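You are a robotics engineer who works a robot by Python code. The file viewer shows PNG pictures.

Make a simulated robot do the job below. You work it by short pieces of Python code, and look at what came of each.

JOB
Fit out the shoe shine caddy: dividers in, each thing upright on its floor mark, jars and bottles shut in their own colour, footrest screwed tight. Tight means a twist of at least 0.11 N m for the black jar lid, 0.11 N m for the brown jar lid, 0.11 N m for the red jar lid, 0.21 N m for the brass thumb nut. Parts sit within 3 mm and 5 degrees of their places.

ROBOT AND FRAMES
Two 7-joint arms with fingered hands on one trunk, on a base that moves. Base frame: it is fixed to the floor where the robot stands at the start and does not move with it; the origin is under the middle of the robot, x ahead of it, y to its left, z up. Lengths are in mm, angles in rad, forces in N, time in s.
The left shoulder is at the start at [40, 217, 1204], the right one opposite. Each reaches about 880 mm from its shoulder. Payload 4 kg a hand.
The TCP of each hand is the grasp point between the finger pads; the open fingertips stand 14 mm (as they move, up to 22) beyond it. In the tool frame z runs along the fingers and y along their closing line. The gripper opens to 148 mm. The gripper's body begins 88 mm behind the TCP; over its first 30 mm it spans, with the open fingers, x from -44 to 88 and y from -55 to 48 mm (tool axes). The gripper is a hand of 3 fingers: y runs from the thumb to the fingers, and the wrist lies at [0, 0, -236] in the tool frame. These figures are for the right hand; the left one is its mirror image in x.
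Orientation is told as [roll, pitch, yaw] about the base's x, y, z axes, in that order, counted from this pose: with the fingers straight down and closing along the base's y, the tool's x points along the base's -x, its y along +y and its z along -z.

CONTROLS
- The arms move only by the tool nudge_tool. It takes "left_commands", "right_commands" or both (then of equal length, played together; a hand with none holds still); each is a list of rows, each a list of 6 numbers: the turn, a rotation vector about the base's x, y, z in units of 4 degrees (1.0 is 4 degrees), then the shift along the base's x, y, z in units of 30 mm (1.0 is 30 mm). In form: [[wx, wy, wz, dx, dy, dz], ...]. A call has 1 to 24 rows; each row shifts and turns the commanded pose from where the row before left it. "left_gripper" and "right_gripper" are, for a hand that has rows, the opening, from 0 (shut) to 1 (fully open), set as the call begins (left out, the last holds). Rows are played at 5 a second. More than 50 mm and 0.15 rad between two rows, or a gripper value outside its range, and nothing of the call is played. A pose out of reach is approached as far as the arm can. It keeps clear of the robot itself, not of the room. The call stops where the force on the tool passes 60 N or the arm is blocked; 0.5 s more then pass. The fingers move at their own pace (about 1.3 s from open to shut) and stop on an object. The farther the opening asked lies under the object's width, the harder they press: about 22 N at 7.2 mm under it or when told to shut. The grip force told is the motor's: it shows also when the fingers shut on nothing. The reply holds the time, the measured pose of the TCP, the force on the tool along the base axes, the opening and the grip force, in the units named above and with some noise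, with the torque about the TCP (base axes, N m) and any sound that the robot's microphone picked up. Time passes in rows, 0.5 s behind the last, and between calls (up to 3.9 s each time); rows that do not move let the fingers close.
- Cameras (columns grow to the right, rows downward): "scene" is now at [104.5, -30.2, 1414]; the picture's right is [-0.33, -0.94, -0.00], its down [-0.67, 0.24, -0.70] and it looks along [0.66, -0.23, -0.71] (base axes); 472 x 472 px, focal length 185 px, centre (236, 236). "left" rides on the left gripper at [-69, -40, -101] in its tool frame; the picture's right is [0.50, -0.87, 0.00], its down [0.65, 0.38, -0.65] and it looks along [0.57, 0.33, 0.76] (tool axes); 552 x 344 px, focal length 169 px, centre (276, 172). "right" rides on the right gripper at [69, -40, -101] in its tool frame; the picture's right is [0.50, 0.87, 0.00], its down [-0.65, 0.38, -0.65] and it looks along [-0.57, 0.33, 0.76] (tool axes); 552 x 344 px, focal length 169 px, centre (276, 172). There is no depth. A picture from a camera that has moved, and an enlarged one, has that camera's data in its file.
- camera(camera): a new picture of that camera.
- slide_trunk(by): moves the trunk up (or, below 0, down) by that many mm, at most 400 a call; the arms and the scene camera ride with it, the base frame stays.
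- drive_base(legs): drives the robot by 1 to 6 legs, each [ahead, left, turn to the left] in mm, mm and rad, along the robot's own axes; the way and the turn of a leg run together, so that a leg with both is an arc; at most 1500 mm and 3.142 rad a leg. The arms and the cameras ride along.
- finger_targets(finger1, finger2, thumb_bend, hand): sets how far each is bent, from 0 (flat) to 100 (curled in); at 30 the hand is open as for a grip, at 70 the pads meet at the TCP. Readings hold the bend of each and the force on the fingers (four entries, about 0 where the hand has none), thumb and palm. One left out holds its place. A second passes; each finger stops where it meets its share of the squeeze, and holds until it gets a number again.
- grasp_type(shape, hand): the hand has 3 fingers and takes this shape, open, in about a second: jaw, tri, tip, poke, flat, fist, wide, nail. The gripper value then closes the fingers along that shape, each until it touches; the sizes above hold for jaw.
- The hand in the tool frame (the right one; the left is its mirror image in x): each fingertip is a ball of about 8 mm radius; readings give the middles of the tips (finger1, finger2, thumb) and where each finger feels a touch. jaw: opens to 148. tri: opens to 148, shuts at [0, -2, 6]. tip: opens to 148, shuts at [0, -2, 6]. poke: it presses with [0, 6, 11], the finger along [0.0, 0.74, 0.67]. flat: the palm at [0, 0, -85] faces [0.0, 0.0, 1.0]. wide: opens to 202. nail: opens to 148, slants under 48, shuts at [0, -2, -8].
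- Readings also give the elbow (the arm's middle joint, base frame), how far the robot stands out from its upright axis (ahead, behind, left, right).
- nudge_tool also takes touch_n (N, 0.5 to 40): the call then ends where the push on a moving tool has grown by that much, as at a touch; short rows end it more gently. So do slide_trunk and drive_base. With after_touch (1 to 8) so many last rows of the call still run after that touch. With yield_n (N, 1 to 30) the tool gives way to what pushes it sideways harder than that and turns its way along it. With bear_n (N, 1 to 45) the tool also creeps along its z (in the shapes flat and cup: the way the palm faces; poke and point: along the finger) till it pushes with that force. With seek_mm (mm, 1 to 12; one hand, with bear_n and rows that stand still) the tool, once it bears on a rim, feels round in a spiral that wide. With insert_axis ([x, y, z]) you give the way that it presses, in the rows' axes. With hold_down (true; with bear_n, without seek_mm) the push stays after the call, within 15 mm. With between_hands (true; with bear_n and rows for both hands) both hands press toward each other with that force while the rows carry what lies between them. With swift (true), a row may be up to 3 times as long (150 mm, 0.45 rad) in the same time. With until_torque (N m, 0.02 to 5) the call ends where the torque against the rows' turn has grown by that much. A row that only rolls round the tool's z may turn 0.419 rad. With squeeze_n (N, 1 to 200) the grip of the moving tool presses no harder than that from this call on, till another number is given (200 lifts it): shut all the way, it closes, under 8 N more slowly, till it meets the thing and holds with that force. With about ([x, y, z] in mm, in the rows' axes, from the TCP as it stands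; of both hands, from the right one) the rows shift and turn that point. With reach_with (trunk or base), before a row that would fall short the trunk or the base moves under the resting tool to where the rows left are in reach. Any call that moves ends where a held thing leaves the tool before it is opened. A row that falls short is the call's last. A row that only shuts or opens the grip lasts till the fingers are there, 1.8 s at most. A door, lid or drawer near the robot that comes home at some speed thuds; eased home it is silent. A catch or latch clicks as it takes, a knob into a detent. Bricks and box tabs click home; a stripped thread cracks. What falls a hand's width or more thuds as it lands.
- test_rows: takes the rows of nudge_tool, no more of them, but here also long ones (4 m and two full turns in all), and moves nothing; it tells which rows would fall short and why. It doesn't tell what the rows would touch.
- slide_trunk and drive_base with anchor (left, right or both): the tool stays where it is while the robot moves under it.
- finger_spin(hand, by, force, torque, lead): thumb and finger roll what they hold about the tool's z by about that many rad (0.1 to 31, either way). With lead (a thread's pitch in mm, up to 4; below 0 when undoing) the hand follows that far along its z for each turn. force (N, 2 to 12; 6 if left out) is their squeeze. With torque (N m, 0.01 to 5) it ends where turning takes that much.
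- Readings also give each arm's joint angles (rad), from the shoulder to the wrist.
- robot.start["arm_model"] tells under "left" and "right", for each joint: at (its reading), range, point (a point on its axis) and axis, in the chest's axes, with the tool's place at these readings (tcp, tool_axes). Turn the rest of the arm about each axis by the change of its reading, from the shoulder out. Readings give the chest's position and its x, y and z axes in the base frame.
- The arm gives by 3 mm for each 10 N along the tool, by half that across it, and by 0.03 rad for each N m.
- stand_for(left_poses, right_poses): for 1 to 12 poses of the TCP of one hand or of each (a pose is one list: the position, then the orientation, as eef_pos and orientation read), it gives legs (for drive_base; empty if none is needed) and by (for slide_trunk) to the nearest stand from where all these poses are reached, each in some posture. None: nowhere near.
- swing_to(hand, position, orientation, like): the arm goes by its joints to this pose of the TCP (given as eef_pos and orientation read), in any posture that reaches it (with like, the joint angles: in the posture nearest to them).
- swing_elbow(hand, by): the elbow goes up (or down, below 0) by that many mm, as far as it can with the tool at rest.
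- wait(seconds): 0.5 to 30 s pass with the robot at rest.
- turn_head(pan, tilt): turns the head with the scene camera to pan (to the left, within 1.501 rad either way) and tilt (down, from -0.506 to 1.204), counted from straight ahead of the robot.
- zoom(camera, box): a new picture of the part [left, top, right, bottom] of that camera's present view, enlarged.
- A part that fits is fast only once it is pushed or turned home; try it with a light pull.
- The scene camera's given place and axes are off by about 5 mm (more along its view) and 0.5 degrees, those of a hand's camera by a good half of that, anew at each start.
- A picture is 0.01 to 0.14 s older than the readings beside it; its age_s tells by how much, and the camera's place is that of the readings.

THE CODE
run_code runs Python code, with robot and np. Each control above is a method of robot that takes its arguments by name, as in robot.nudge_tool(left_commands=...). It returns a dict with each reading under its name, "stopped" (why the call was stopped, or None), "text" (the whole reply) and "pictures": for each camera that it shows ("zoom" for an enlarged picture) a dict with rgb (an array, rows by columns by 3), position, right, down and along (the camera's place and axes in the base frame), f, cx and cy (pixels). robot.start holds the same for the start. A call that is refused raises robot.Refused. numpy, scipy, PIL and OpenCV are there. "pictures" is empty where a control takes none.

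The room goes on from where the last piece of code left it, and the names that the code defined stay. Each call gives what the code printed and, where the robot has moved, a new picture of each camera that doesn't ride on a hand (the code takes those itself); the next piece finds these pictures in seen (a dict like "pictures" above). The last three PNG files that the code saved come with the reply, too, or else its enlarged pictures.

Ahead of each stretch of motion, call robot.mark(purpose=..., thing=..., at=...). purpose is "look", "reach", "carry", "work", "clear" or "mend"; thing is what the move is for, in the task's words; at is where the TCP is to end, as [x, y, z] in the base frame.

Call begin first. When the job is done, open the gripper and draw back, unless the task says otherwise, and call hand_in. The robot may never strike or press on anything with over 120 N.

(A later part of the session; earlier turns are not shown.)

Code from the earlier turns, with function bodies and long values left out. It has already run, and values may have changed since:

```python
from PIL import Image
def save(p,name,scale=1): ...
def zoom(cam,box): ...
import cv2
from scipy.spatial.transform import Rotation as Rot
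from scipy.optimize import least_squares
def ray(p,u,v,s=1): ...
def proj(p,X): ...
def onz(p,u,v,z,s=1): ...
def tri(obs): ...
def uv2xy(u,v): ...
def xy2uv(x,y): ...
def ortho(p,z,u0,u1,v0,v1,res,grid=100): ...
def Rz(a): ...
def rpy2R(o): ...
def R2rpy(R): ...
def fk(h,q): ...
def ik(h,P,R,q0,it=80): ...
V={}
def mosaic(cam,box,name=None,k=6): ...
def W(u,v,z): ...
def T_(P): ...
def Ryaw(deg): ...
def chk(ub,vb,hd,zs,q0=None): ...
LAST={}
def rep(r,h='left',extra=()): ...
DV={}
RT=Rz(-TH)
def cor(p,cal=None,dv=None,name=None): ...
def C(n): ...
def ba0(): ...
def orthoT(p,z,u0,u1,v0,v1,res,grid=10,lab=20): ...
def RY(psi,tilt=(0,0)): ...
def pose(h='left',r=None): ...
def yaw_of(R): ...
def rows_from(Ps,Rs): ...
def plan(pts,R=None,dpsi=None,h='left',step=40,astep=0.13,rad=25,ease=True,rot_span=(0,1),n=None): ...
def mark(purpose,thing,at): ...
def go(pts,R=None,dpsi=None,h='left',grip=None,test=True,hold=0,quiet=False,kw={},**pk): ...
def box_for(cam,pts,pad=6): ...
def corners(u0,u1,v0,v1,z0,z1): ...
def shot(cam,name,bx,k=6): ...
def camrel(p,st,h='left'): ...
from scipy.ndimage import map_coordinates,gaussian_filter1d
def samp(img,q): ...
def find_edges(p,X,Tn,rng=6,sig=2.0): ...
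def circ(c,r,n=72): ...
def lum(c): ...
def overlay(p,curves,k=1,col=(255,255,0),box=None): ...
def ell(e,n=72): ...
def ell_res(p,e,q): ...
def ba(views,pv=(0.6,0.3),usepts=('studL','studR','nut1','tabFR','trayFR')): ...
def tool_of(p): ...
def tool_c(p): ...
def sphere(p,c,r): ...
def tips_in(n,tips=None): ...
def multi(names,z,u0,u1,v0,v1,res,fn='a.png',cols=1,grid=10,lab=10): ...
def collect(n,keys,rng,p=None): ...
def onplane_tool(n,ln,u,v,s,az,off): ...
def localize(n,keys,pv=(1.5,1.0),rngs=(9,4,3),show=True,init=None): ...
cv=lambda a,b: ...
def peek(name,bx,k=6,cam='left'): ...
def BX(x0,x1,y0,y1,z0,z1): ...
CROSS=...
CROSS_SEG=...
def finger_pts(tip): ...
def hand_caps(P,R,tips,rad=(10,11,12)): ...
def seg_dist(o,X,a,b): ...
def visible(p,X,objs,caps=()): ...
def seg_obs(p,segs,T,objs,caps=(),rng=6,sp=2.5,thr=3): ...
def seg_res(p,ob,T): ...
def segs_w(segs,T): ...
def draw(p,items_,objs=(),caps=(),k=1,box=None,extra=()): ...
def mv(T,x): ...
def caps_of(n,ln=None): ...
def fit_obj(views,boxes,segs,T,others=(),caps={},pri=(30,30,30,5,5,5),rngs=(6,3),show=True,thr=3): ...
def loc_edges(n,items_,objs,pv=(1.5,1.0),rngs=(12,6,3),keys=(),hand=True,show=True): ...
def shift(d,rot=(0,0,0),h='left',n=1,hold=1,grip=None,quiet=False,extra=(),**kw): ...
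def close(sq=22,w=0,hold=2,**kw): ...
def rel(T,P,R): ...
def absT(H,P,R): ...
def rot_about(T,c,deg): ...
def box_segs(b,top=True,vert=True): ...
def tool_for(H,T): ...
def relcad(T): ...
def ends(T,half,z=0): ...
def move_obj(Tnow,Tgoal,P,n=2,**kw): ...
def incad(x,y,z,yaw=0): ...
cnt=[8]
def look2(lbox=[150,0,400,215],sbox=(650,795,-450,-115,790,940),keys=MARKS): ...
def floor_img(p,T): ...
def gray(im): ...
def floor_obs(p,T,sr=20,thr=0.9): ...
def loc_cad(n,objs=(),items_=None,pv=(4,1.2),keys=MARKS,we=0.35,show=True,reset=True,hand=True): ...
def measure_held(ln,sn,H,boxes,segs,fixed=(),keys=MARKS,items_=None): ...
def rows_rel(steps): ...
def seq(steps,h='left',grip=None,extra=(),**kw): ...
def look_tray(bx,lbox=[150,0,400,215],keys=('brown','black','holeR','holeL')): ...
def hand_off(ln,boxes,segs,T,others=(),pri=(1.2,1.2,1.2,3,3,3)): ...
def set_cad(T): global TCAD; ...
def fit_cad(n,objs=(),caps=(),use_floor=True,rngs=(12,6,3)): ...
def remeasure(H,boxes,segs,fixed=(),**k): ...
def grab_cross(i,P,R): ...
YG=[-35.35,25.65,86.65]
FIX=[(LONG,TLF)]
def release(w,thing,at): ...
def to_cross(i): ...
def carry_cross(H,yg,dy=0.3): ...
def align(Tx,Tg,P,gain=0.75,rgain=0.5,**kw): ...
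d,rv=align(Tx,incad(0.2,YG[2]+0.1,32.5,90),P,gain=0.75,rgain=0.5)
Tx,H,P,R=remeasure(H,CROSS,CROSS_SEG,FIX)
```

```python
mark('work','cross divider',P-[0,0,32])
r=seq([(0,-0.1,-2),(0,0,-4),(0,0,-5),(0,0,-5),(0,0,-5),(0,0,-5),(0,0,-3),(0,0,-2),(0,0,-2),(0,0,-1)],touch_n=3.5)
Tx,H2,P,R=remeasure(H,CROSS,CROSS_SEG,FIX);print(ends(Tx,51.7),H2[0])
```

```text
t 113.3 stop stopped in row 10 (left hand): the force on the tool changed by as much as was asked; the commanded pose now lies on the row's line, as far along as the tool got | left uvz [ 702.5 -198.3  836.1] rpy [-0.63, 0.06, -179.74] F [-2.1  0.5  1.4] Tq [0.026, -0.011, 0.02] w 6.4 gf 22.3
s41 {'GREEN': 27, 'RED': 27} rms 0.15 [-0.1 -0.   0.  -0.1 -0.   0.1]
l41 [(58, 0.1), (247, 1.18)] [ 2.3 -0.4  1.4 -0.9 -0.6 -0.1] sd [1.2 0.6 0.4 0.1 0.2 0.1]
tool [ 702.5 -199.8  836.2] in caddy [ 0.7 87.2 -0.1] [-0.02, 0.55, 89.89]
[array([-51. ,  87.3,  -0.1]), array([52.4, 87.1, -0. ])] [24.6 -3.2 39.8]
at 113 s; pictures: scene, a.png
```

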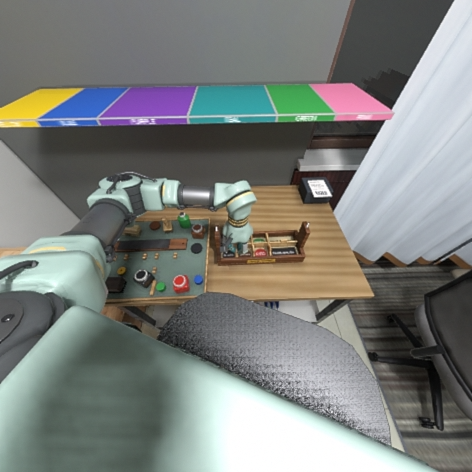

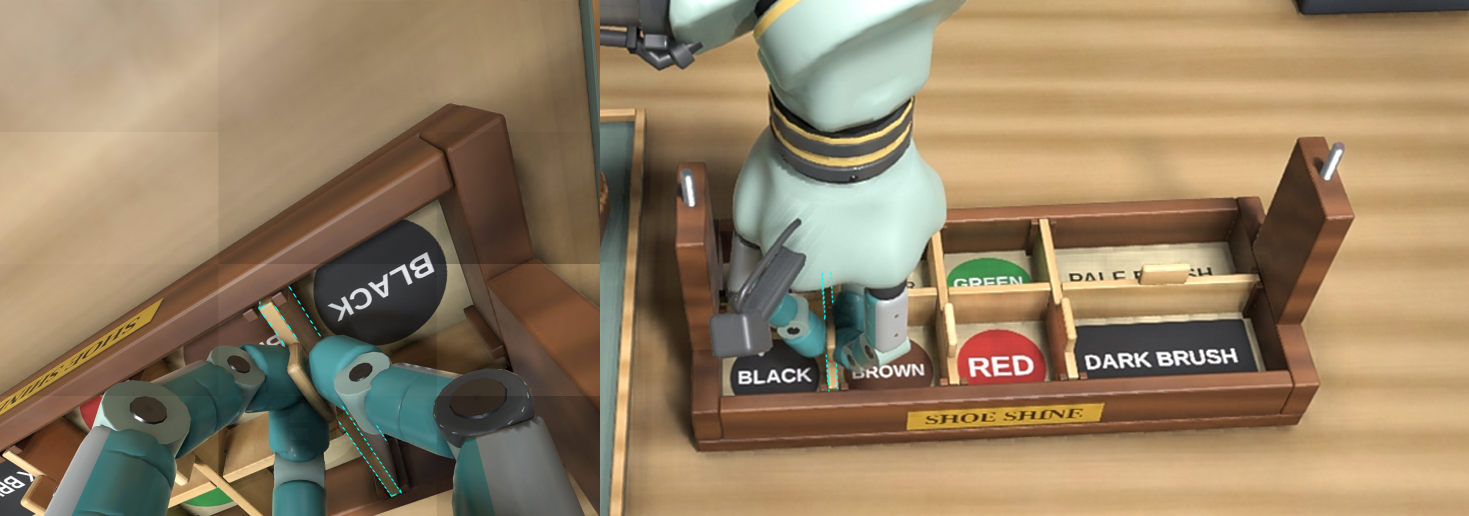

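```python
FIX.append((CROSS,incad(0.4,YG[2]+.5,0,90)))
from scipy.spatial import ConvexHull
ZT=787.1
def ring(r,z,n=48,r2=None): a=np.linspace(0,2*np.pi,n,endpoint=False);return np.stack([r*np.cos(a),(r2 or r)*np.sin(a),z+0*a],1)
_sp=np.array([[np.cos(e)*np.cos(a),np.cos(e)*np.sin(a),np.sin(e)] for e in np.linspace(-np.pi/2,np.pi/2,9) for a in np.linspace(0,2*np.pi,24,endpoint=False)])
def rbox(a,b,z0,z1,rho): return np.concatenate([np.array([x,y,z])+rho*_sp for x in(-a/2+rho,a/2-rho) for y in(-b/2+rho,b/2-rho) for z in(z0+rho,z1-rho)])
def place(X,u,v,yaw=0,z=ZT): return X@Rz(np.radians(yaw)).T+[u,v,z]
def sil(p,X,sp=4):
    q=proj(p,X);h=q[ConvexHull(q).vertices];h=np.r_[h,h[:1]];L=np.r_[0,np.cumsum(np.linalg.norm(np.diff(h,axis=0),axis=1))]
    s=np.arange(0,L[-1],sp);c=np.stack([np.interp(s,L,h[:,k]) for k in(0,1)],1);t=np.roll(c,-1,0)-np.roll(c,1,0);n=np.stack([t[:,1],-t[:,0]],1);n/=np.linalg.norm(n,axis=1)[:,None]
    n*=np.sign(np.sum(n*(c-c.mean(0)),1))[:,None];return c,n
def sil_obs(p,X,rng,thr=4,mask=None):
    c,n=sil(p,X);s=np.arange(-rng-5,rng+5.01,.5);I=samp(p['rgb'],c[:,None]+n[:,None]*s[None,:,None])
    g=np.linalg.norm(gaussian_filter1d(I,2,axis=1,order=1),axis=2)*2;gg=g.copy();gg[:,np.abs(s)>rng]=0;k=gg.argmax(1);i=np.arange(len(k))
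    a,b,c_=g[i,k-1],g[i,k],g[i,k+1];d=np.clip(.5*(a-c_)/(a-2*b+c_-1e-9),-1,1);H,Wd=p['rgb'].shape[:2]
    ok=(b>thr)&(b>=a)&(b>=c_)&(c[:,0]>6)&(c[:,1]>6)&(c[:,0]<Wd-6)&(c[:,1]<H-6)
    if mask is not None: ok&=mask(c)
    return (c+n*(s[k]+d*.5)[:,None])[ok],n[ok]
def cap_mask(p,caps):
    def m(c):
        d=(c[:,:1]-p['cx'])/p['f']*p['right']+(c[:,1:]-p['cy'])/p['f']*p['down']+p['along'];X=p['position']+d*2000
        ok=np.ones(len(c),bool)
        for a,b,r in caps: ok&=seg_dist(p['position'],X,a,b)>r
        return ok
    return m
def fit_sil(views,fn,x0,pri,rngs=(8,5,3),caps={},name=''):
    x0=np.array(x0,float);x=x0.copy();ps={n:C(n) for n in views}
    for rng in rngs:
        ob=[(ps[n],j,*sil_obs(ps[n],X,rng,mask=cap_mask(ps[n],caps[n]) if n in caps else None)) for n in views for j,X in enumerate(fn(x))]
        def f(x):
            Xs=fn(x);return np.concatenate([(n@proj(p,Xs[j]).T).max(1)-np.sum(n*q,1) for p,j,q,n in ob if len(q)]+[(x-x0)/np.array(pri)])
        s=least_squares(f,x,loss='cauchy',diff_step=None,x_scale=1.0);x=s.x
    print(name,np.round(x,1).tolist(),'med',round(float(np.median(np.abs(s.fun))),2),len(s.fun));return x
def tiles(spec,fn='a.png',size=260,cols=6):
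    ims=[]
    for n,Xs in spec:
        p=C(n);q=np.concatenate([proj(p,X) for X in Xs]);c=(q.min(0)+q.max(0))/2;hw_=(q.max(0)-q.min(0)).max()/2*1.3;k=size/2/hw_
        M=np.array([[k,0,size/2-k*c[0]+.5*k-.5],[0,k,size/2-k*c[1]+.5*k-.5]]);im=cv2.warpAffine(p['rgb'],M,(size,size),flags=cv2.INTER_CUBIC)
        for X in Xs:
            for z in (sil(p,X,5/k)[0]-c)*k+size/2: cv2.circle(im,(int(z[0]),int(z[1])),0,(0,255,255),1)
        cv2.putText(im,n,(3,12),0,0.45,(255,255,0),1);ims.append(im)
    while len(ims)%cols: ims.append(0*ims[0])
    Image.fromarray(np.vstack([np.hstack(ims[i:i+cols]) for i in range(0,len(ims),cols)])).save(fn)
cyl=lambda x:[place(np.r_[ring(x[2],0),ring(x[2],x[3]-.6),ring(x[2]-.6,x[3])],x[0],x[1])]
jar=lambda x:[place(rbox(x[3],x[3],0,x[4],x[5]),x[0],x[1],x[2]),place(np.r_[ring(x[6],x[4]),ring(x[6],x[7])],x[0],x[1])]
O={}
O['blacklid']=fit_sil(['s0','r0','s37','l3'],cyl,[742,-40,21.5,11],[5,5,2,2],name='blacklid')
p=C('s37');g=lambda a,b,z:onz(p,a,b,z)[:2]
O['brownlid']=fit_sil(['s0','r0','s37'],cyl,[*g(632,82,798),21.5,11],[5,5,2,2],name='brownlid')
O['redlid']=fit_sil(['s0','l0','s3t'],cyl,[*onz(C('s0'),162,620,798)[:2],21.5,11],[5,5,2,2],name='redlid')
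O['bluecap']=fit_sil(['s0','r0','s37','l3','r1'],cyl,[605,-60,14,19],[5,5,2,2],name='bluecap')
O['greencap']=fit_sil(['s0','r0','s37','r1'],cyl,[584,64,14,19],[5,5,2,2],name='greencap')
O['nut1']=fit_sil(['s0','r0','s37','l3'],cyl,[652,219,14.5,12],[5,5,2,2],name='nut1')
O['nut2']=fit_sil(['s0','s37','l37w'],cyl,[*onz(C('s0'),281,363,799)[:2],14.5,12],[5,5,2,2],name='nut2')
O['red0']=fit_sil(['s0','r0','s3t','l1'],jar,[621.7,.6,8,46,42,5,19,51],[.3,.3,10,3,3,2,1,1],name='red0')
tiles([(n,cyl(O[k])) for k in('blacklid','brownlid','redlid','bluecap','greencap','nut1','nut2') for n in('s0','s37')]+[(n,jar(O['red0'])) for n in('s0','r0','s3t','l1')])
```

```text
blacklid [741.4, -39.8, 22.4, 11.7] med 0.3 317
brownlid [868.1, 151.5, 22.7, 11.3] med 0.2 130
redlid [579.9, 339.5, 22.7, 10.7] med 0.32 268
bluecap [605.1, -60.0, 14.0, 19.2] med 0.19 264
greencap [584.2, 64.1, 13.9, 19.4] med 0.17 192
nut1 [652.0, 219.2, 13.7, 13.3] med 0.6 209
nut2 [870.6, 328.3, 15.4, 9.1] med 0.62 117
red0 [621.7, 0.5, 12.1, 47.2, 42.0, 7.8, 18.9, 48.5] med 0.34 486
at 113 s; pictures: a.png
```

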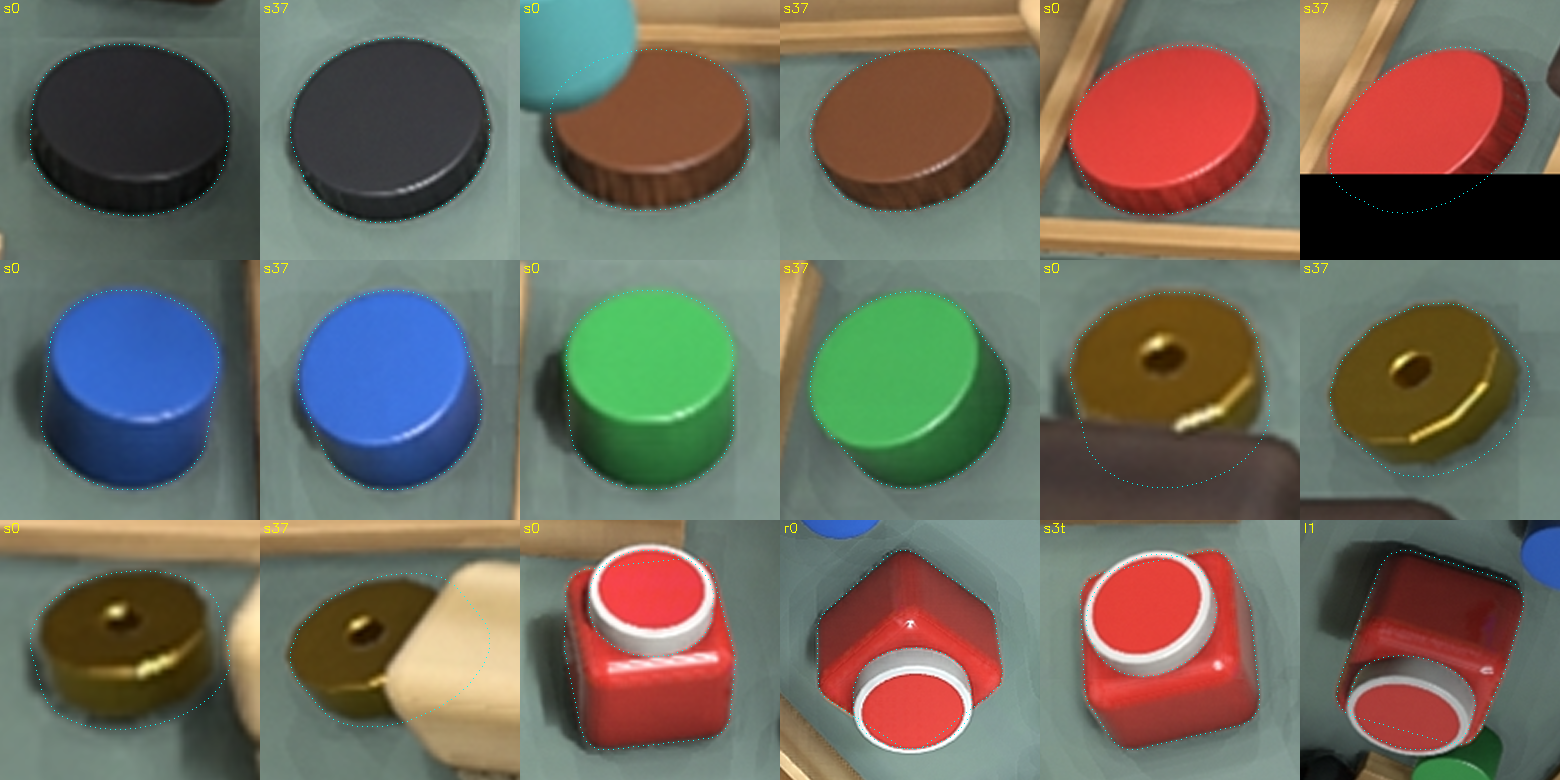

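```python
JAR=lambda x:[place(rbox(47.2,47.2,0,42,7.8),x[0],x[1],x[2]),place(np.r_[ring(18.9,42),ring(18.9,51.3)],x[0],x[1])]
O['black']=fit_sil(['s0','r0','s37','l3'],JAR,[612.7,123.4,-35],[.3,.3,20],name='black')
O['brown']=fit_sil(['s0','s37','l4'],JAR,[810.3,-43.9,-8],[.3,.3,20],name='brown')
O['red']=fit_sil(['s37','s31','l4'],JAR,[586.7,-6,12],[5,5,20],name='red')
bot=lambda x:[place(np.r_[ring(x[2],1,r2=x[3]),ring(x[2],x[4],r2=x[3]),ring(x[6]+1,x[5])],x[0],x[1],x[9]),place(np.r_[ring(x[6],x[5]),ring(x[6],x[7])],x[0],x[1]),place(np.r_[ring(x[6]-1.5,x[7]),ring(x[6]-1.5,x[8])],x[0],x[1])]
bp=tri([(C('r0'),1359/.8,1019/.8,1),(C('s37'),163,310,1)])[0];print('blue top',bp)
O['greenb']=fit_sil(['s0','r0','s37'],bot,[869.5,20.5,19,21,48,58,9,67,73,0],[3,3,4,4,6,4,2,3,3,40],name='greenb')
O['blueb']=fit_sil(['r0','s37','s3t'],bot,[bp[0],bp[1],19,19,48,58,9,67,73,0],[3,3,4,4,6,4,2,3,3,40],name='blueb')
brush=lambda x:[place(rbox(x[3],x[4],x[5],x[6],x[7]),x[0],x[1],x[2])]
O['dark']=fit_sil(['s0','r0','s37','l3'],brush,[*onz(C('s0'),308,577,ZT+42)[:2],-2,40,96,20,42,6],[5,5,10,5,5,5,5,2],rngs=(12,8,5,3),name='dark')
O['pale']=fit_sil(['s0','s37','l37w'],brush,[*onz(C('s0'),364,362,ZT+42)[:2],-9,32,94,20,42,6],[5,5,10,5,5,5,5,2],rngs=(12,8,5,3),name='pale')
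tiles([(n,JAR(O[k])) for k in('black','brown','red') for n in('s37',)]+[(n,bot(O['greenb'])) for n in('s0','r0','s37')]+[(n,bot(O['blueb'])) for n in('r0','s37')]+[(n,brush(O['dark'])) for n in('s0','r0','s37','l3')]+[(n,brush(O['pale'])) for n in('s0','s37','l37w')],size=310,cols=5)
```

```text
black [612.7, 123.4, -28.8] med 0.53 614
brown [810.4, -43.8, -9.7] med 0.92 614
red [586.7, -6.5, 10.6] med 0.64 571
blue top [656.2 341.3 855.4]
greenb [869.2, 20.4, 19.6, 24.1, 49.7, 60.1, 9.9, 67.9, 73.5, -6.3] med 0.21 306
blueb [654.7, 340.3, 19.2, 24.5, 49.9, 60.3, 10.2, 68.0, 73.1, -21.7] med 0.23 384
dark [598.0, 234.4, -3.2, 34.8, 98.5, 19.8, 44.5, 5.6] med 0.88 430
pale [833.0, 245.8, -10.1, 33.0, 98.6, 19.7, 46.9, 7.5] med 0.32 461
at 113 s; pictures: a.png
```

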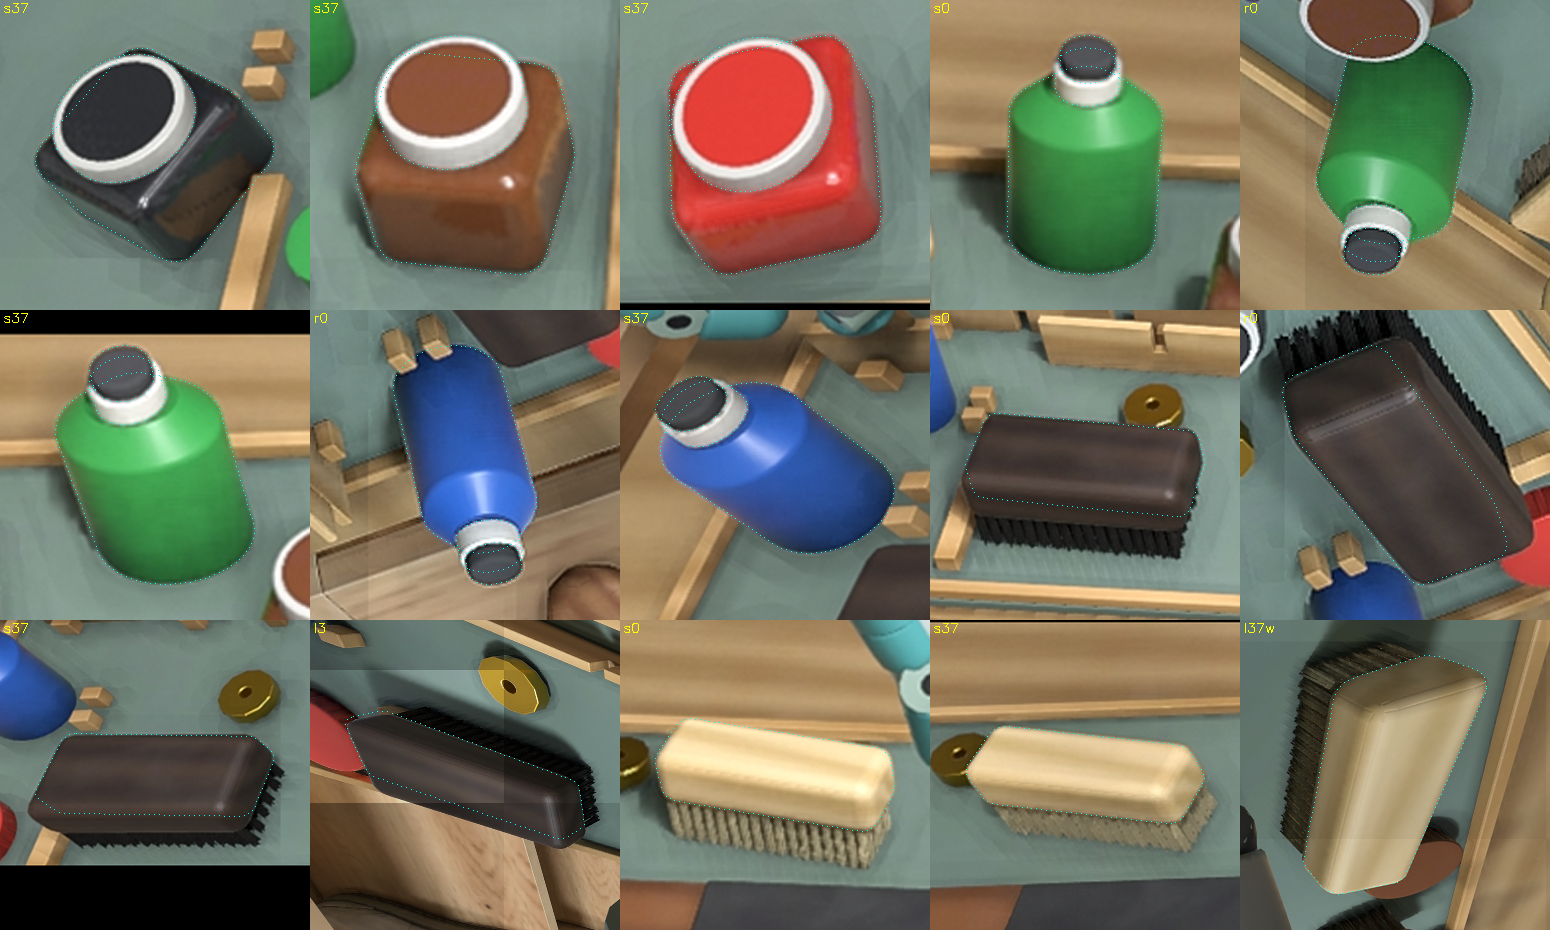

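```python
O['dark']=fit_sil(['s0','r0','s37','l3'],brush,[593,234.4,-3,45,98.5,19.7,46.9,7.5],[5,5,10,5,1,.3,.3,.3],name='dark')
release(16,'cross divider',P+[0,0,110])
r=go([pose()[0]+[0,-2,30],(702,-204,945)],step=40)
mark('reach','black jar lid',(741.4,-39.8,802))
r=go([(705,-185,972),(735,-70,972),(741.4,-39.8,900),(741.4,-39.8,832)],RY(150),grip=54,rad=40)
print(r['left_fingertips'])
def look_near(c,lbox=[150,20,400,215],half=60,keys=('holeR','holeL'),full=True):
    cnt[0]+=1;ln,sn='l%d'%cnt[0],'s%d'%cnt[0]
    m=mosaic('left',lbox,ln);m['state']=dict(LAST)
    shot('scene',sn,(545,900,-450,370,785,860) if full else (c[0]-half,c[0]+half,c[1]-half,c[1]+half,785,c[2]+60));DV[sn]=np.array([0,-.1,0,0,0,.15]);return ln,sn
ln,sn=look_near((741,-40,800));cp=caps_of(ln)
LID=lambda x:[place(np.r_[ring(22.6,0),ring(22.6,10.6),ring(22,11.2)],x[0],x[1])]
xs=fit_sil([sn],LID,O['blacklid'][:2],[5,5],caps={sn:cp},name='scene');xl=fit_sil([ln],LID,O['blacklid'][:2],[5,5],rngs=(20,10,5),caps={ln:cp},name='hand');print(tool_c(C(ln))[0])
tiles([(sn,LID(xs)),(ln,LID(xl))],size=400,cols=2);save(V[sn],'b.png')
```

```text
dark [593.5, 234.4, -1.9, 43.5, 97.6, 18.7, 45.8, 6.8] med 0.19 696
released: w 13.5 gf 0.1 max finger force 0.1 F [-0.2, -0.8, 0.5]
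t 115.9 stop None | left uvz [ 700.2 -203.3  944.8] rpy [-0.63, 0.06, -179.74] F [1.  0.5 0.4] Tq [0.01, -0.05, -0.01] w 17.1 gf 0.0
t 119.0 stop None | left uvz [743.4 -38.5 833.6] rpy [-0.11, -0.11, 150.35] F [-0.1 -0.1  0.3] Tq [0.025, -0.033, 0.02] w 55.6 gf 0.1
[[-29.4, 17.1, 6.3], [30.6, 16.6, 4.7], [-0.1, -35.4, 6.1]]
scene [741.6, -39.7] med 0.14 37
hand [742.1, -41.3] med 1.54 213
[742.8 -39.3 834.4]
at 119 s; pictures: scene, a.png, b.png
```

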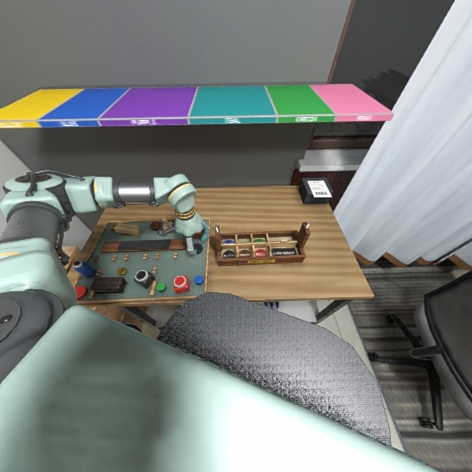

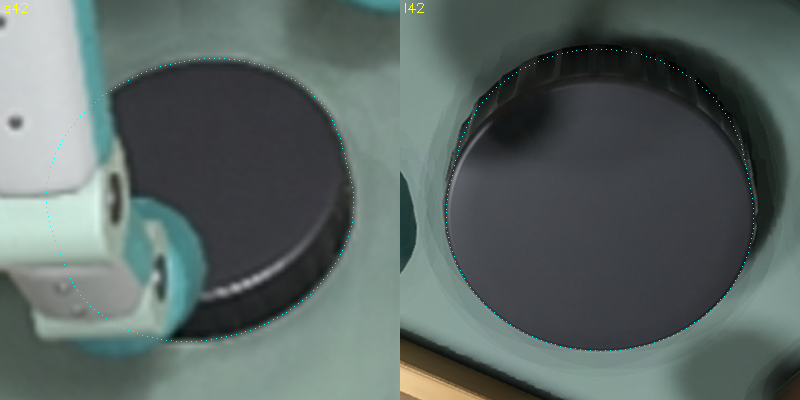

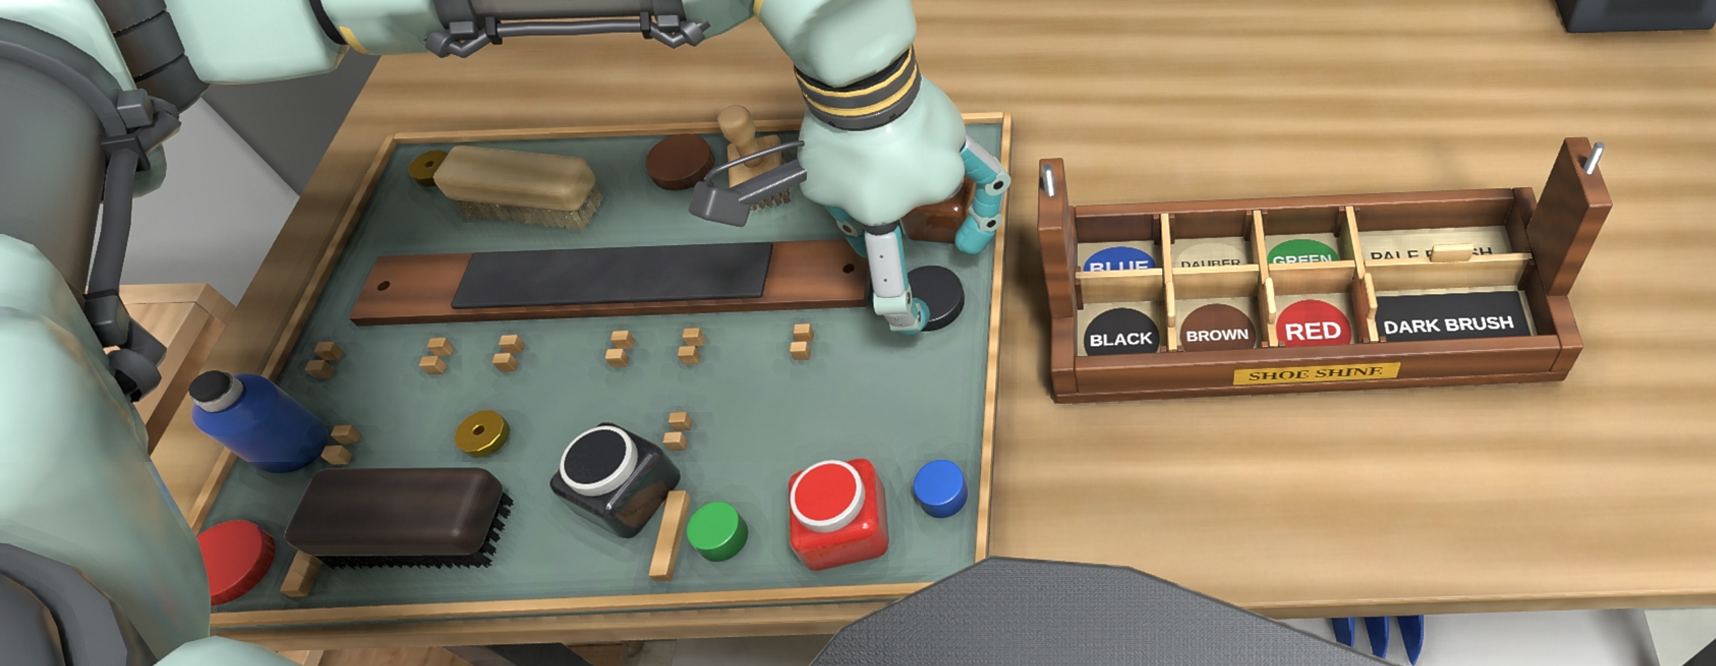

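```python
r=seq([(-1.2,-1.4,-12),(0,0,-12),(0,0,-5),(0,0,-2),(0,0,-2),(0,0,-1.5),(0,0,-1.5)],touch_n=2,extra=('left_touch','left_finger forces','left_fingertips'))
```

```text
t 121.5 stop stopped in row 7 (left hand): the force on the tool changed by as much as was asked; the commanded pose now lies on the row's line, as far along as the tool got | left uvz [741.4 -41.4 800.9] rpy [-0.0, -0.11, 150.35] F [-0.   0.5  1.7] Tq [-0.029, 0.042, 0.02] w 54.4 gf 0.0
    left_touch [[-28.8, 19.0, 15.2], [29.5, 17.5, 15.2], None]
    left_finger forces [1.2, 0.8, 0.0, 0.1, 0.1, 0.1]
    left_fingertips [[-29.4, 17.1, 6.3], [30.0, 16.7, 5.3], [-0.1, -35.4, 6.1]]
at 121 s; pictures: scene
```

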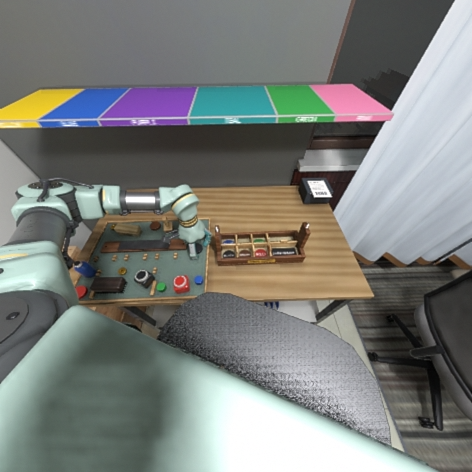

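```python
r=shift((0,0.4,0.8),hold=2,grip=0,squeeze_n=22,extra=('left_touch','left_finger forces','left_fingertips'))
def lid_in_hand(ln,shape,z0,views=None,pri=(3,3,2,40,40)):
    P,R=tool_c(C(ln));cp=caps_of(ln)
    def fn(x): return [(X@Rot.from_rotvec([x[3]/1000,x[4]/1000,0]).as_matrix().T*[1,1,-1]+x[:3])@R.T+P for X in shape]
    vs=[ln]+(views or []);x=fit_sil(vs,fn,[0,0,z0,0,0],pri,rngs=(16,8,4),caps={n:cp for n in vs},name='in hand');tiles([(n,fn(x)) for n in vs],size=400,cols=2);return x,P,R
LIDS=[np.r_[ring(22.6,0),ring(22.6,10.6),ring(22,11.2)]]
ln,sn=look_near((741,-40,800),lbox=[200,70,350,200],full=False);x,P,R=lid_in_hand(ln,LIDS,14.5,[sn]);print(P)
```

```text
t 123.0 stop None | left uvz [740.6 -41.5 802.6] rpy [-0.11, -0.11, 150.35] F [-0.9 -0.3  0.6] Tq [-0.005, -0.013, 0.0] w 41.9 gf 21.5
    left_touch [[-18.8, 10.7, 5.1], [19.4, 11.1, 3.5], [0.1, -23.1, 5.2]]
    left_finger forces [20.2, 19.5, 0.0, 0.0, 20.2, 0.0]
    left_fingertips [[-23.4, 14.5, 4.2], [23.1, 12.9, 5.3], [0.2, -28.3, 4.2]]
in hand [0.7, -0.7, 12.5, 26.4, -69.7] med 0.23 175
[740.6 -41.  801.2]
at 123 s; pictures: scene, a.png
```

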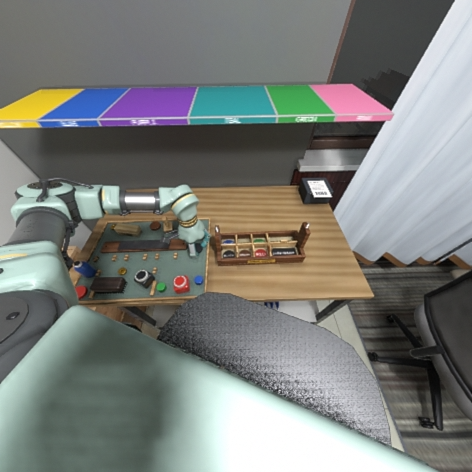

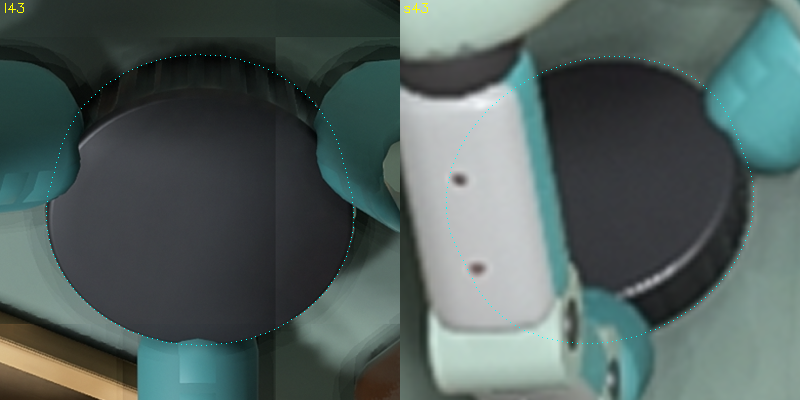

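```python
def q7_at(Pt,psi):
    Cc=np.array(LAST['chest position']);Rc=np.array(LAST['chest axes']).T
    q0=np.array(LAST['left_joint angles']);P0,R0=pose();dps=psi-((yaw_of(R0)+90)%360-90)
    q=q0
    for t in np.linspace(0,1,12)[1:]:
        q,e=ik('left',Rc.T@(RT.T@(P0+(np.array(Pt)-P0)*t)-Cc),Rc.T@RT.T@Rz(np.radians(dps*t))@R0,q)
    return np.round(q,2).tolist(),round(e,3)
print(LAST['left_joint angles'],q7_at((612.7,123.4,850),215))
mark('carry','black jar lid',(612.7,123.4,846))
r=go([(740,-40,875),(612.7,123.4,885),(612.7,123.4,859)],RY(215),dpsi=65,rad=35,rot_span=(0.15,0.95),hold=1,step=32)
print(r['left_joint angles'],r["left joints allow a turn about the tool's z of"] if "left joints allow a turn about the tool's z of" in r else '',r['left_touch'])
ln,sn=look_near((612,123,850),lbox=[190,20,360,200],full=False)
LIDS=[np.r_[ring(22.6,0),ring(22.6,10.6),ring(22,11.2)],ring(22.2,11.1)]
x,P,R=lid_in_hand(ln,LIDS,13.5,[sn]);print(P);save(V[ln],'b.png',0.7)
```

```text
[1.178, 1.012, -1.587, 1.894, -2.347, 1.56, 1.911] ([0.96, 1.61, -1.48, 2.36, -2.34, 1.42, 2.98], np.float64(0.001))
t 126.2 stop None | left uvz [612.7 124.4 858. ] rpy [-0.06, 0.06, -145.12] F [-0.8 -0.4 -0.2] Tq [-0.016, 0.037, 0.0] w 41.9 gf 22.0
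[1.012, 1.634, -1.503, 2.379, -2.332, 1.436, 2.969] [5.934, 0.0] [[-18.8, 9.8, 5.3], [19.2, 11.6, 3.9], [-0.6, -22.1, 5.0]]
in hand [0.2, -1.0, 11.8, 11.6, -52.6] med 0.41 376
[612.8 122.6 858.8]
at 126 s; pictures: scene, a.png, b.png
```

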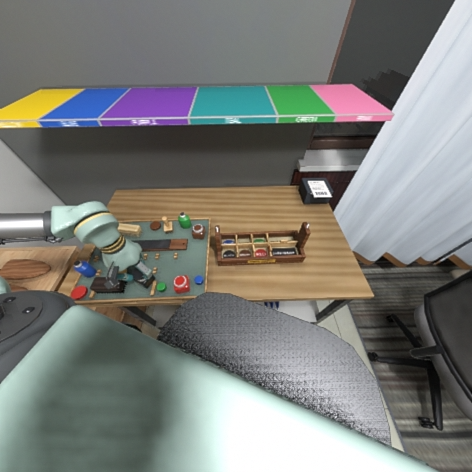

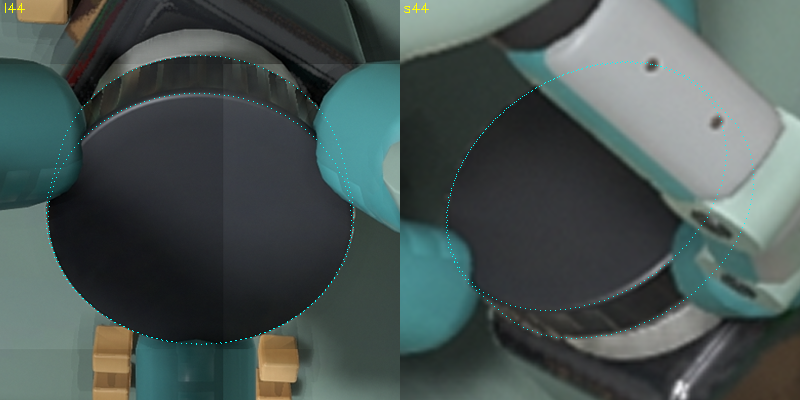

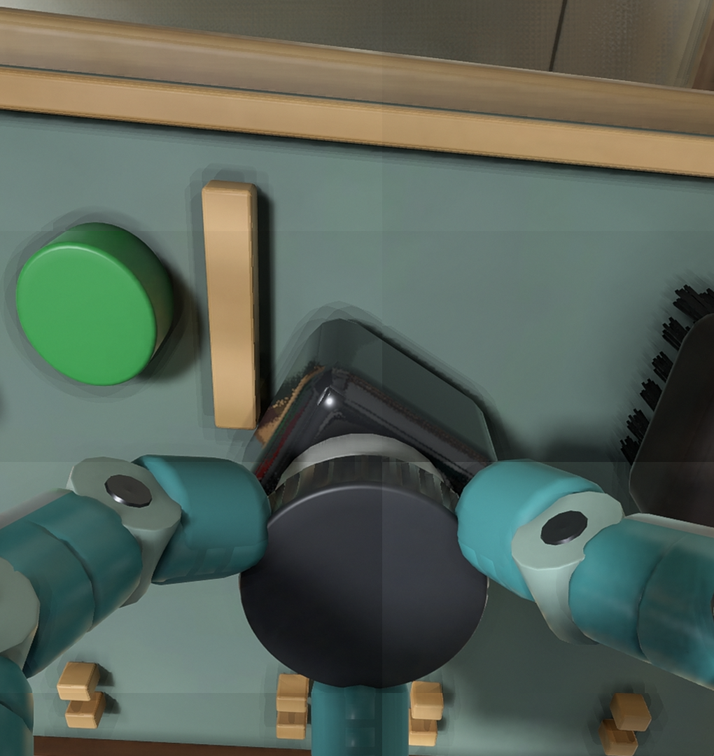

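```python
cp=caps_of('l42')
fn=lambda x:[place(np.r_[ring(x[3],0),ring(x[3],x[4]-.6),ring(x[3]-.6,x[4])],x[0],x[1],0,x[2]),place(ring(x[5],x[4]-.1),x[0],x[1],0,x[2])]
x=fit_sil(['l42'],fn,[742,-41.3,ZT,22.6,11.2,22.2],[2,2,1,.3,1,1],rngs=(12,6,4),caps={'l42':cp},name='flat')
fn2=lambda y:[(X@Rot.from_rotvec([y[3]/1000,y[4]/1000,0]).as_matrix().T+y[:3]) for X in LIDS]
y=fit_sil(['l42'],fn2,[742,-41.3,ZT,0,0],[2,2,2,60,60],rngs=(12,6,4),caps={'l42':cp},name='flat, old shape, free tilt')
tiles([('l42',fn(x))],size=500,cols=1,fn='b.png')
LIDS=[np.r_[ring(x[3],0),ring(x[3],x[4]-.6),ring(x[3]-.6,x[4])],ring(x[5],x[4]-.1)]
x,P,R=lid_in_hand(ln,LIDS,13.5,[sn])
```

```text
flat [741.6, -40.6, 787.1, 22.5, 12.5, 22.2] med 0.41 421
flat, old shape, free tilt [741.2, -39.7, 789.8, 17.8, 21.6] med 0.53 415
in hand [1.1, -0.5, 13.9, 23.1, -71.8] med 0.37 375
at 126 s; pictures: b.png, a.png
```

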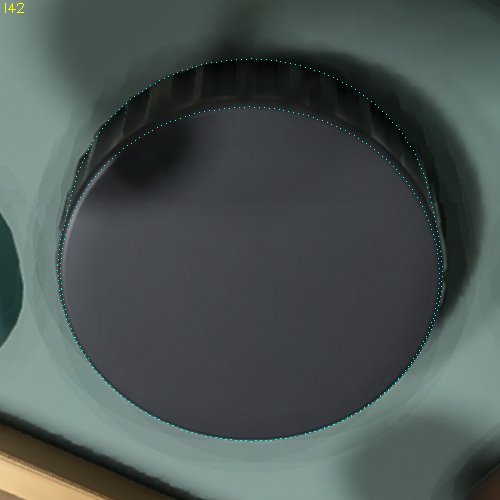

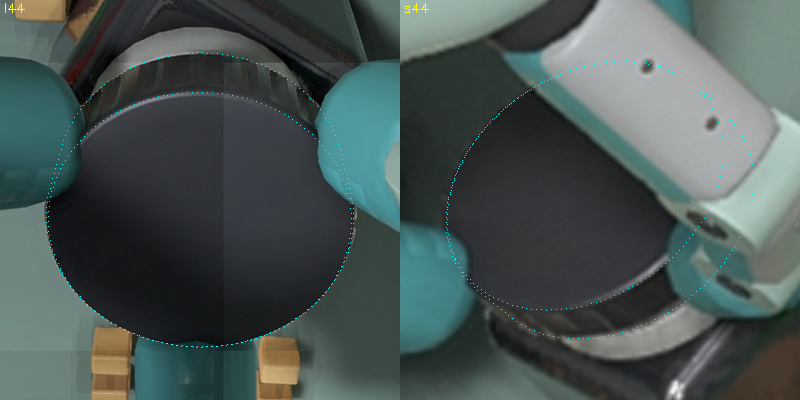

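```python
def loc_sil(n,shapes,pv=(1.2,1.2),rngs=(14,8,4),mask=None):
    DV[n]=np.zeros(6)
    for rng in rngs:
        p=C(n);cm=cap_mask(p,caps_of(n));mk=(lambda c:cm(c)&mask(p,c)) if mask else cm
        ob=[(X,*sil_obs(p,X,rng,mask=mk)) for X in shapes]
        def f(x):
            p=cor(V[n],None,x);return np.concatenate([(nn@proj(p,X).T).max(1)-np.sum(nn*q,1) for X,q,nn in ob if len(q)]+[x/np.repeat(pv,3)*3])
        s=least_squares(f,DV[n],loss='cauchy',f_scale=max(1,rng/4));DV[n]=s.x
    P,R=tool_c(C(n));print(n,'loc',DV[n],'med',round(float(np.median(np.abs(s.fun))),2),len(s.fun),'tool',P);return P,R
def outside(Xs,m=6):
    def f(p,c):
        ok=np.ones(len(c),bool)
        for X in Xs:
            h=ConvexHull(proj(p,X)).equations;ok&=(c@h[:,:2].T+h[:,2]).max(1)>m
        return ok
    return f
held=[(X*[1,1,-1]+[0.5,-0.7,13])@R.T+P for X in LIDS[:1]]
P,R=loc_sil(ln,cyl(O['greencap'])+JAR(O['black']),mask=outside(held))
c=P+R@[0.6,-0.7,13];print('lid',c)
tilt=R@np.array([0.87,0.5,0]);ax=np.cross([0,0,1.],tilt)   # lowers the finger-2 side
mark('carry','black jar lid',(612.7,123.4,845))
d=np.r_[O['black'][:2]-c[:2],0];rv=ax*2.0
r=seq([(d[0]*.8,d[1]*.8,-3,*rv),(0,0,-4),(0,0,-3),(0,0,-2),(0,0,-2),(0,0,-2),(0,0,-2),(0,0,-2)],touch_n=3,extra=('left_touch','left_finger forces','left_fingertips'))
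ln,sn=look_near((612,123,850),lbox=[190,20,360,200],full=False);x,P,R=lid_in_hand(ln,LIDS,13.5,[sn]);print(P,P+R@x[:3])
```

```text
l44 loc [-6.4 -6.8  3.1  1.2 -0.8  0.2] med 0.51 386 tool [613.  123.  858.6]
lid [613.2 123.9 845.6]
t 128.0 stop stopped in row 6 (left hand): the force on the tool changed by as much as was asked; the commanded pose now lies on the row's line, as far along as the tool got | left uvz [612.4 122.9 846.5] rpy [-0.8, -1.83, -145.18] F [ 0.4 -0.6 -0.1] Tq [-0.014, 0.059, 0.02] w 42.4 gf 22.1
    left_touch [[-19.4, 10.2, 4.9], [18.9, 10.1, 4.2], [0.2, -23.2, 5.6]]
    left_finger forces [21.6, 18.4, 0.1, 0.0, 22.1, 0.0]
    left_fingertips [[-23.5, 13.4, 4.9], [23.1, 12.9, 5.3], [0.2, -28.3, 4.2]]
in hand [0.8, -0.9, 13.2, 18.5, -43.2] med 0.34 374
[612.9 122.1 847.2] [612.6 123.2 834. ]
at 128 s; pictures: scene, a.png
```

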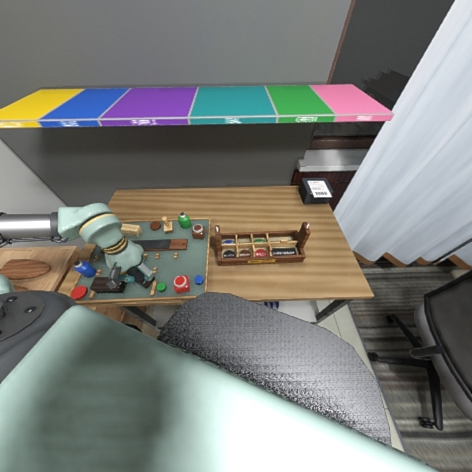

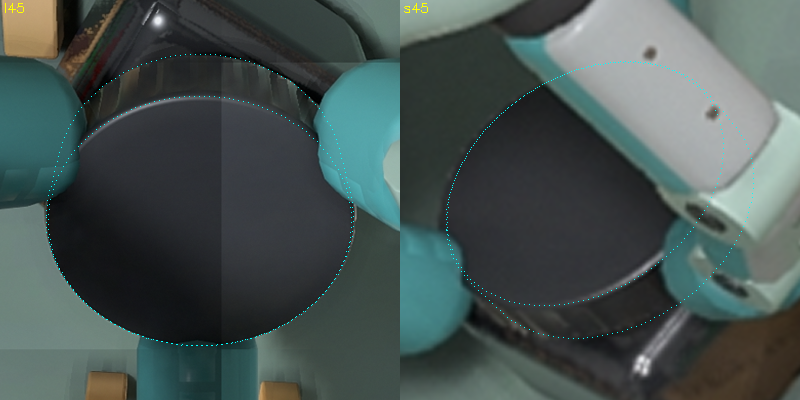

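```python
def turn(deg,per=8.5,bear=10,tq=0.12,about=None,hold=0):
    n=int(np.ceil(abs(deg)/per));kw={}
    if bear: kw['bear_n']=bear
    if tq: kw['until_torque']=tq
    if about is not None: kw['about']=[float(a) for a in RT.T@about]
    r=seq([(0,0,0,0,0,deg/n)]*n+[(0,0,0)]*hold,**kw);print('   q7',r['left_joint angles'][6],'ff',r['left_finger forces'],r.get('left_mean force'));return r
def jar_now(name,extra_mask=None,top=60):
    cnt[0]+=1;sn='s%d'%cnt[0];c=O[name];shot('scene',sn,(c[0]-55,c[0]+55,c[1]-55,c[1]+55,785,880));DV[sn]=np.array([0,-.1,0,0,0,.15])
    P,R=pose();cp=hand_caps(P,R,LAST['left_fingertips'])
    O[name]=fit_sil([sn],lambda x:JAR(x)[:1],O[name],[3,3,20],caps={sn:cp},name=name+' jar');tiles([(sn,JAR(O[name])[:1])],size=360,cols=1);return sn
mark('work','black jar lid',(612.7,123.4,843))
off=np.r_[O['black'][:2]-P[:2],0]*0+R@[0.8,-0.9,0]
r=turn(-120,about=off)
jar_now('black')
```

```text
t 131.6 stop None | left uvz [611.  124.5 843.5] rpy [-0.46, -1.49, 94.78] F [-1.2 -2.8  8.2] Tq [0.005, 0.089, -0.03] w 42.7 gf 22.0
   q7 0.916 ff [21.7, 20.4, 0.0, 0.1, 22.1, 0.1] None
black jar [612.3, 124.6, -28.7] med 0.22 47
at 132 s; pictures: scene, a.png
```

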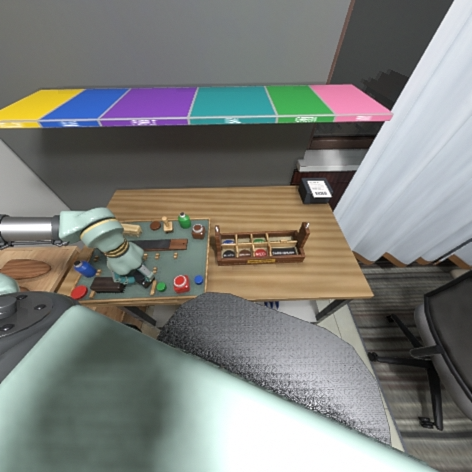

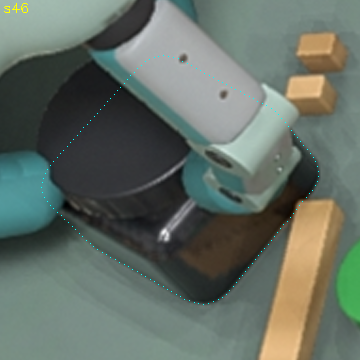

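```python
P,R=pose();off=R@[0.8,-0.9,0]
r=turn(-200,bear=14,tq=0.13,about=off)
jar_now('black');print(r['text'][:420])
```

```text
t 135.2 stop stopped in row 16 (left hand): the torque grew by the amount asked; the commanded pose is now the measured one | left uvz [613.4 125.3 842.9] rpy [-0.57, -1.26, -20.33] F [ 0.6 -0.7  3.1] Tq [0.004, -0.085, -0.01] w 43.1 gf 21.6
   q7 -1.087 ff [22.2, 17.6, 0.1, 0.0, 23.3, 0.1] None
black jar [613.4, 123.9, -29.7] med 0.22 48
time: 135.2
left_eef_pos: [613.4, -125.4, 842.9]
left_orientation: [-0.01, -0.022, -0.758]
left_ft_force: [0.3, -0.9, 3.1]
left_wrist_torque: [-0.03, -0.08, -0.01]
left_gripper_width: 43.1
left_finger_force: 21.6
left_shape: jaw
left_bend: [61.0, 61.0, 58.0]
left_finger forces: [22.2, 17.6, 0.1, 0.0, 23.3, 0.1]
left_fingertips: [[-23.2, 11.7, 5.0], [21.6, 12.7, 5.1], [0.2, -28.3, 4.2]]
left_touch: [[-19.7, 9.2, 5.0],
at 135 s; pictures: scene, a.png
```

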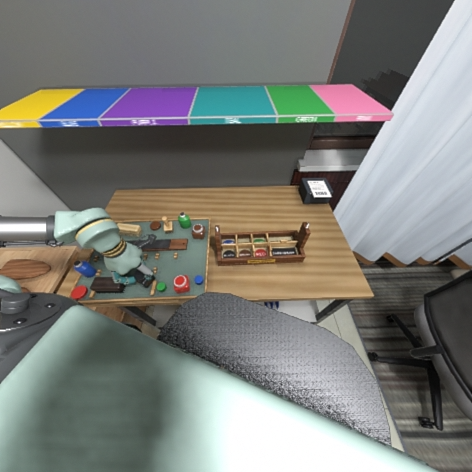

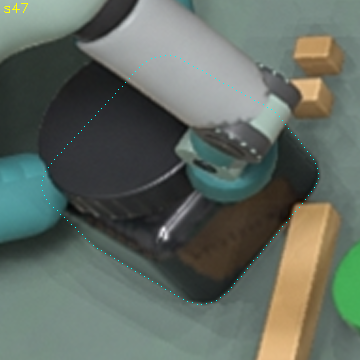

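```python
P,R=pose();off=R@[0.8,-0.9,0];psi0=yaw_of(R);y0=O['black'][2]
r=turn(-18,per=1.2,bear=14,tq=0.18,about=off)
jar_now('black');print('hand turned',yaw_of(pose()[1])-psi0,'jar',O['black'][2]-y0,r['left_touch'],r['left_fingertips'])
m=mosaic('left',[190,20,360,200],'tmp');save(m,'b.png',0.7)
```

```text
t 139.3 stop None | left uvz [614.7 125.  841.3] rpy [-0.34, -1.43, -37.46] F [ 0.4 -0.5 16.3] Tq [0.194, 0.029, 0.07] w 43.2 gf 22.5
   q7 -1.391 ff [21.6, 28.4, 0.0, 0.1, 22.4, 0.0] None
black jar [613.6, 123.5, -31.5] med 0.47 60
hand turned -17.1314380744116 jar -1.7362376794527812 [[-20.0, 9.7, 5.6], [20.3, 10.2, 7.1], [-0.4, -23.7, 3.6]] [[-22.5, 11.6, 5.0], [23.3, 12.2, 4.7], [0.2, -28.3, 4.2]]
at 139 s; pictures: scene, a.png, b.png
```

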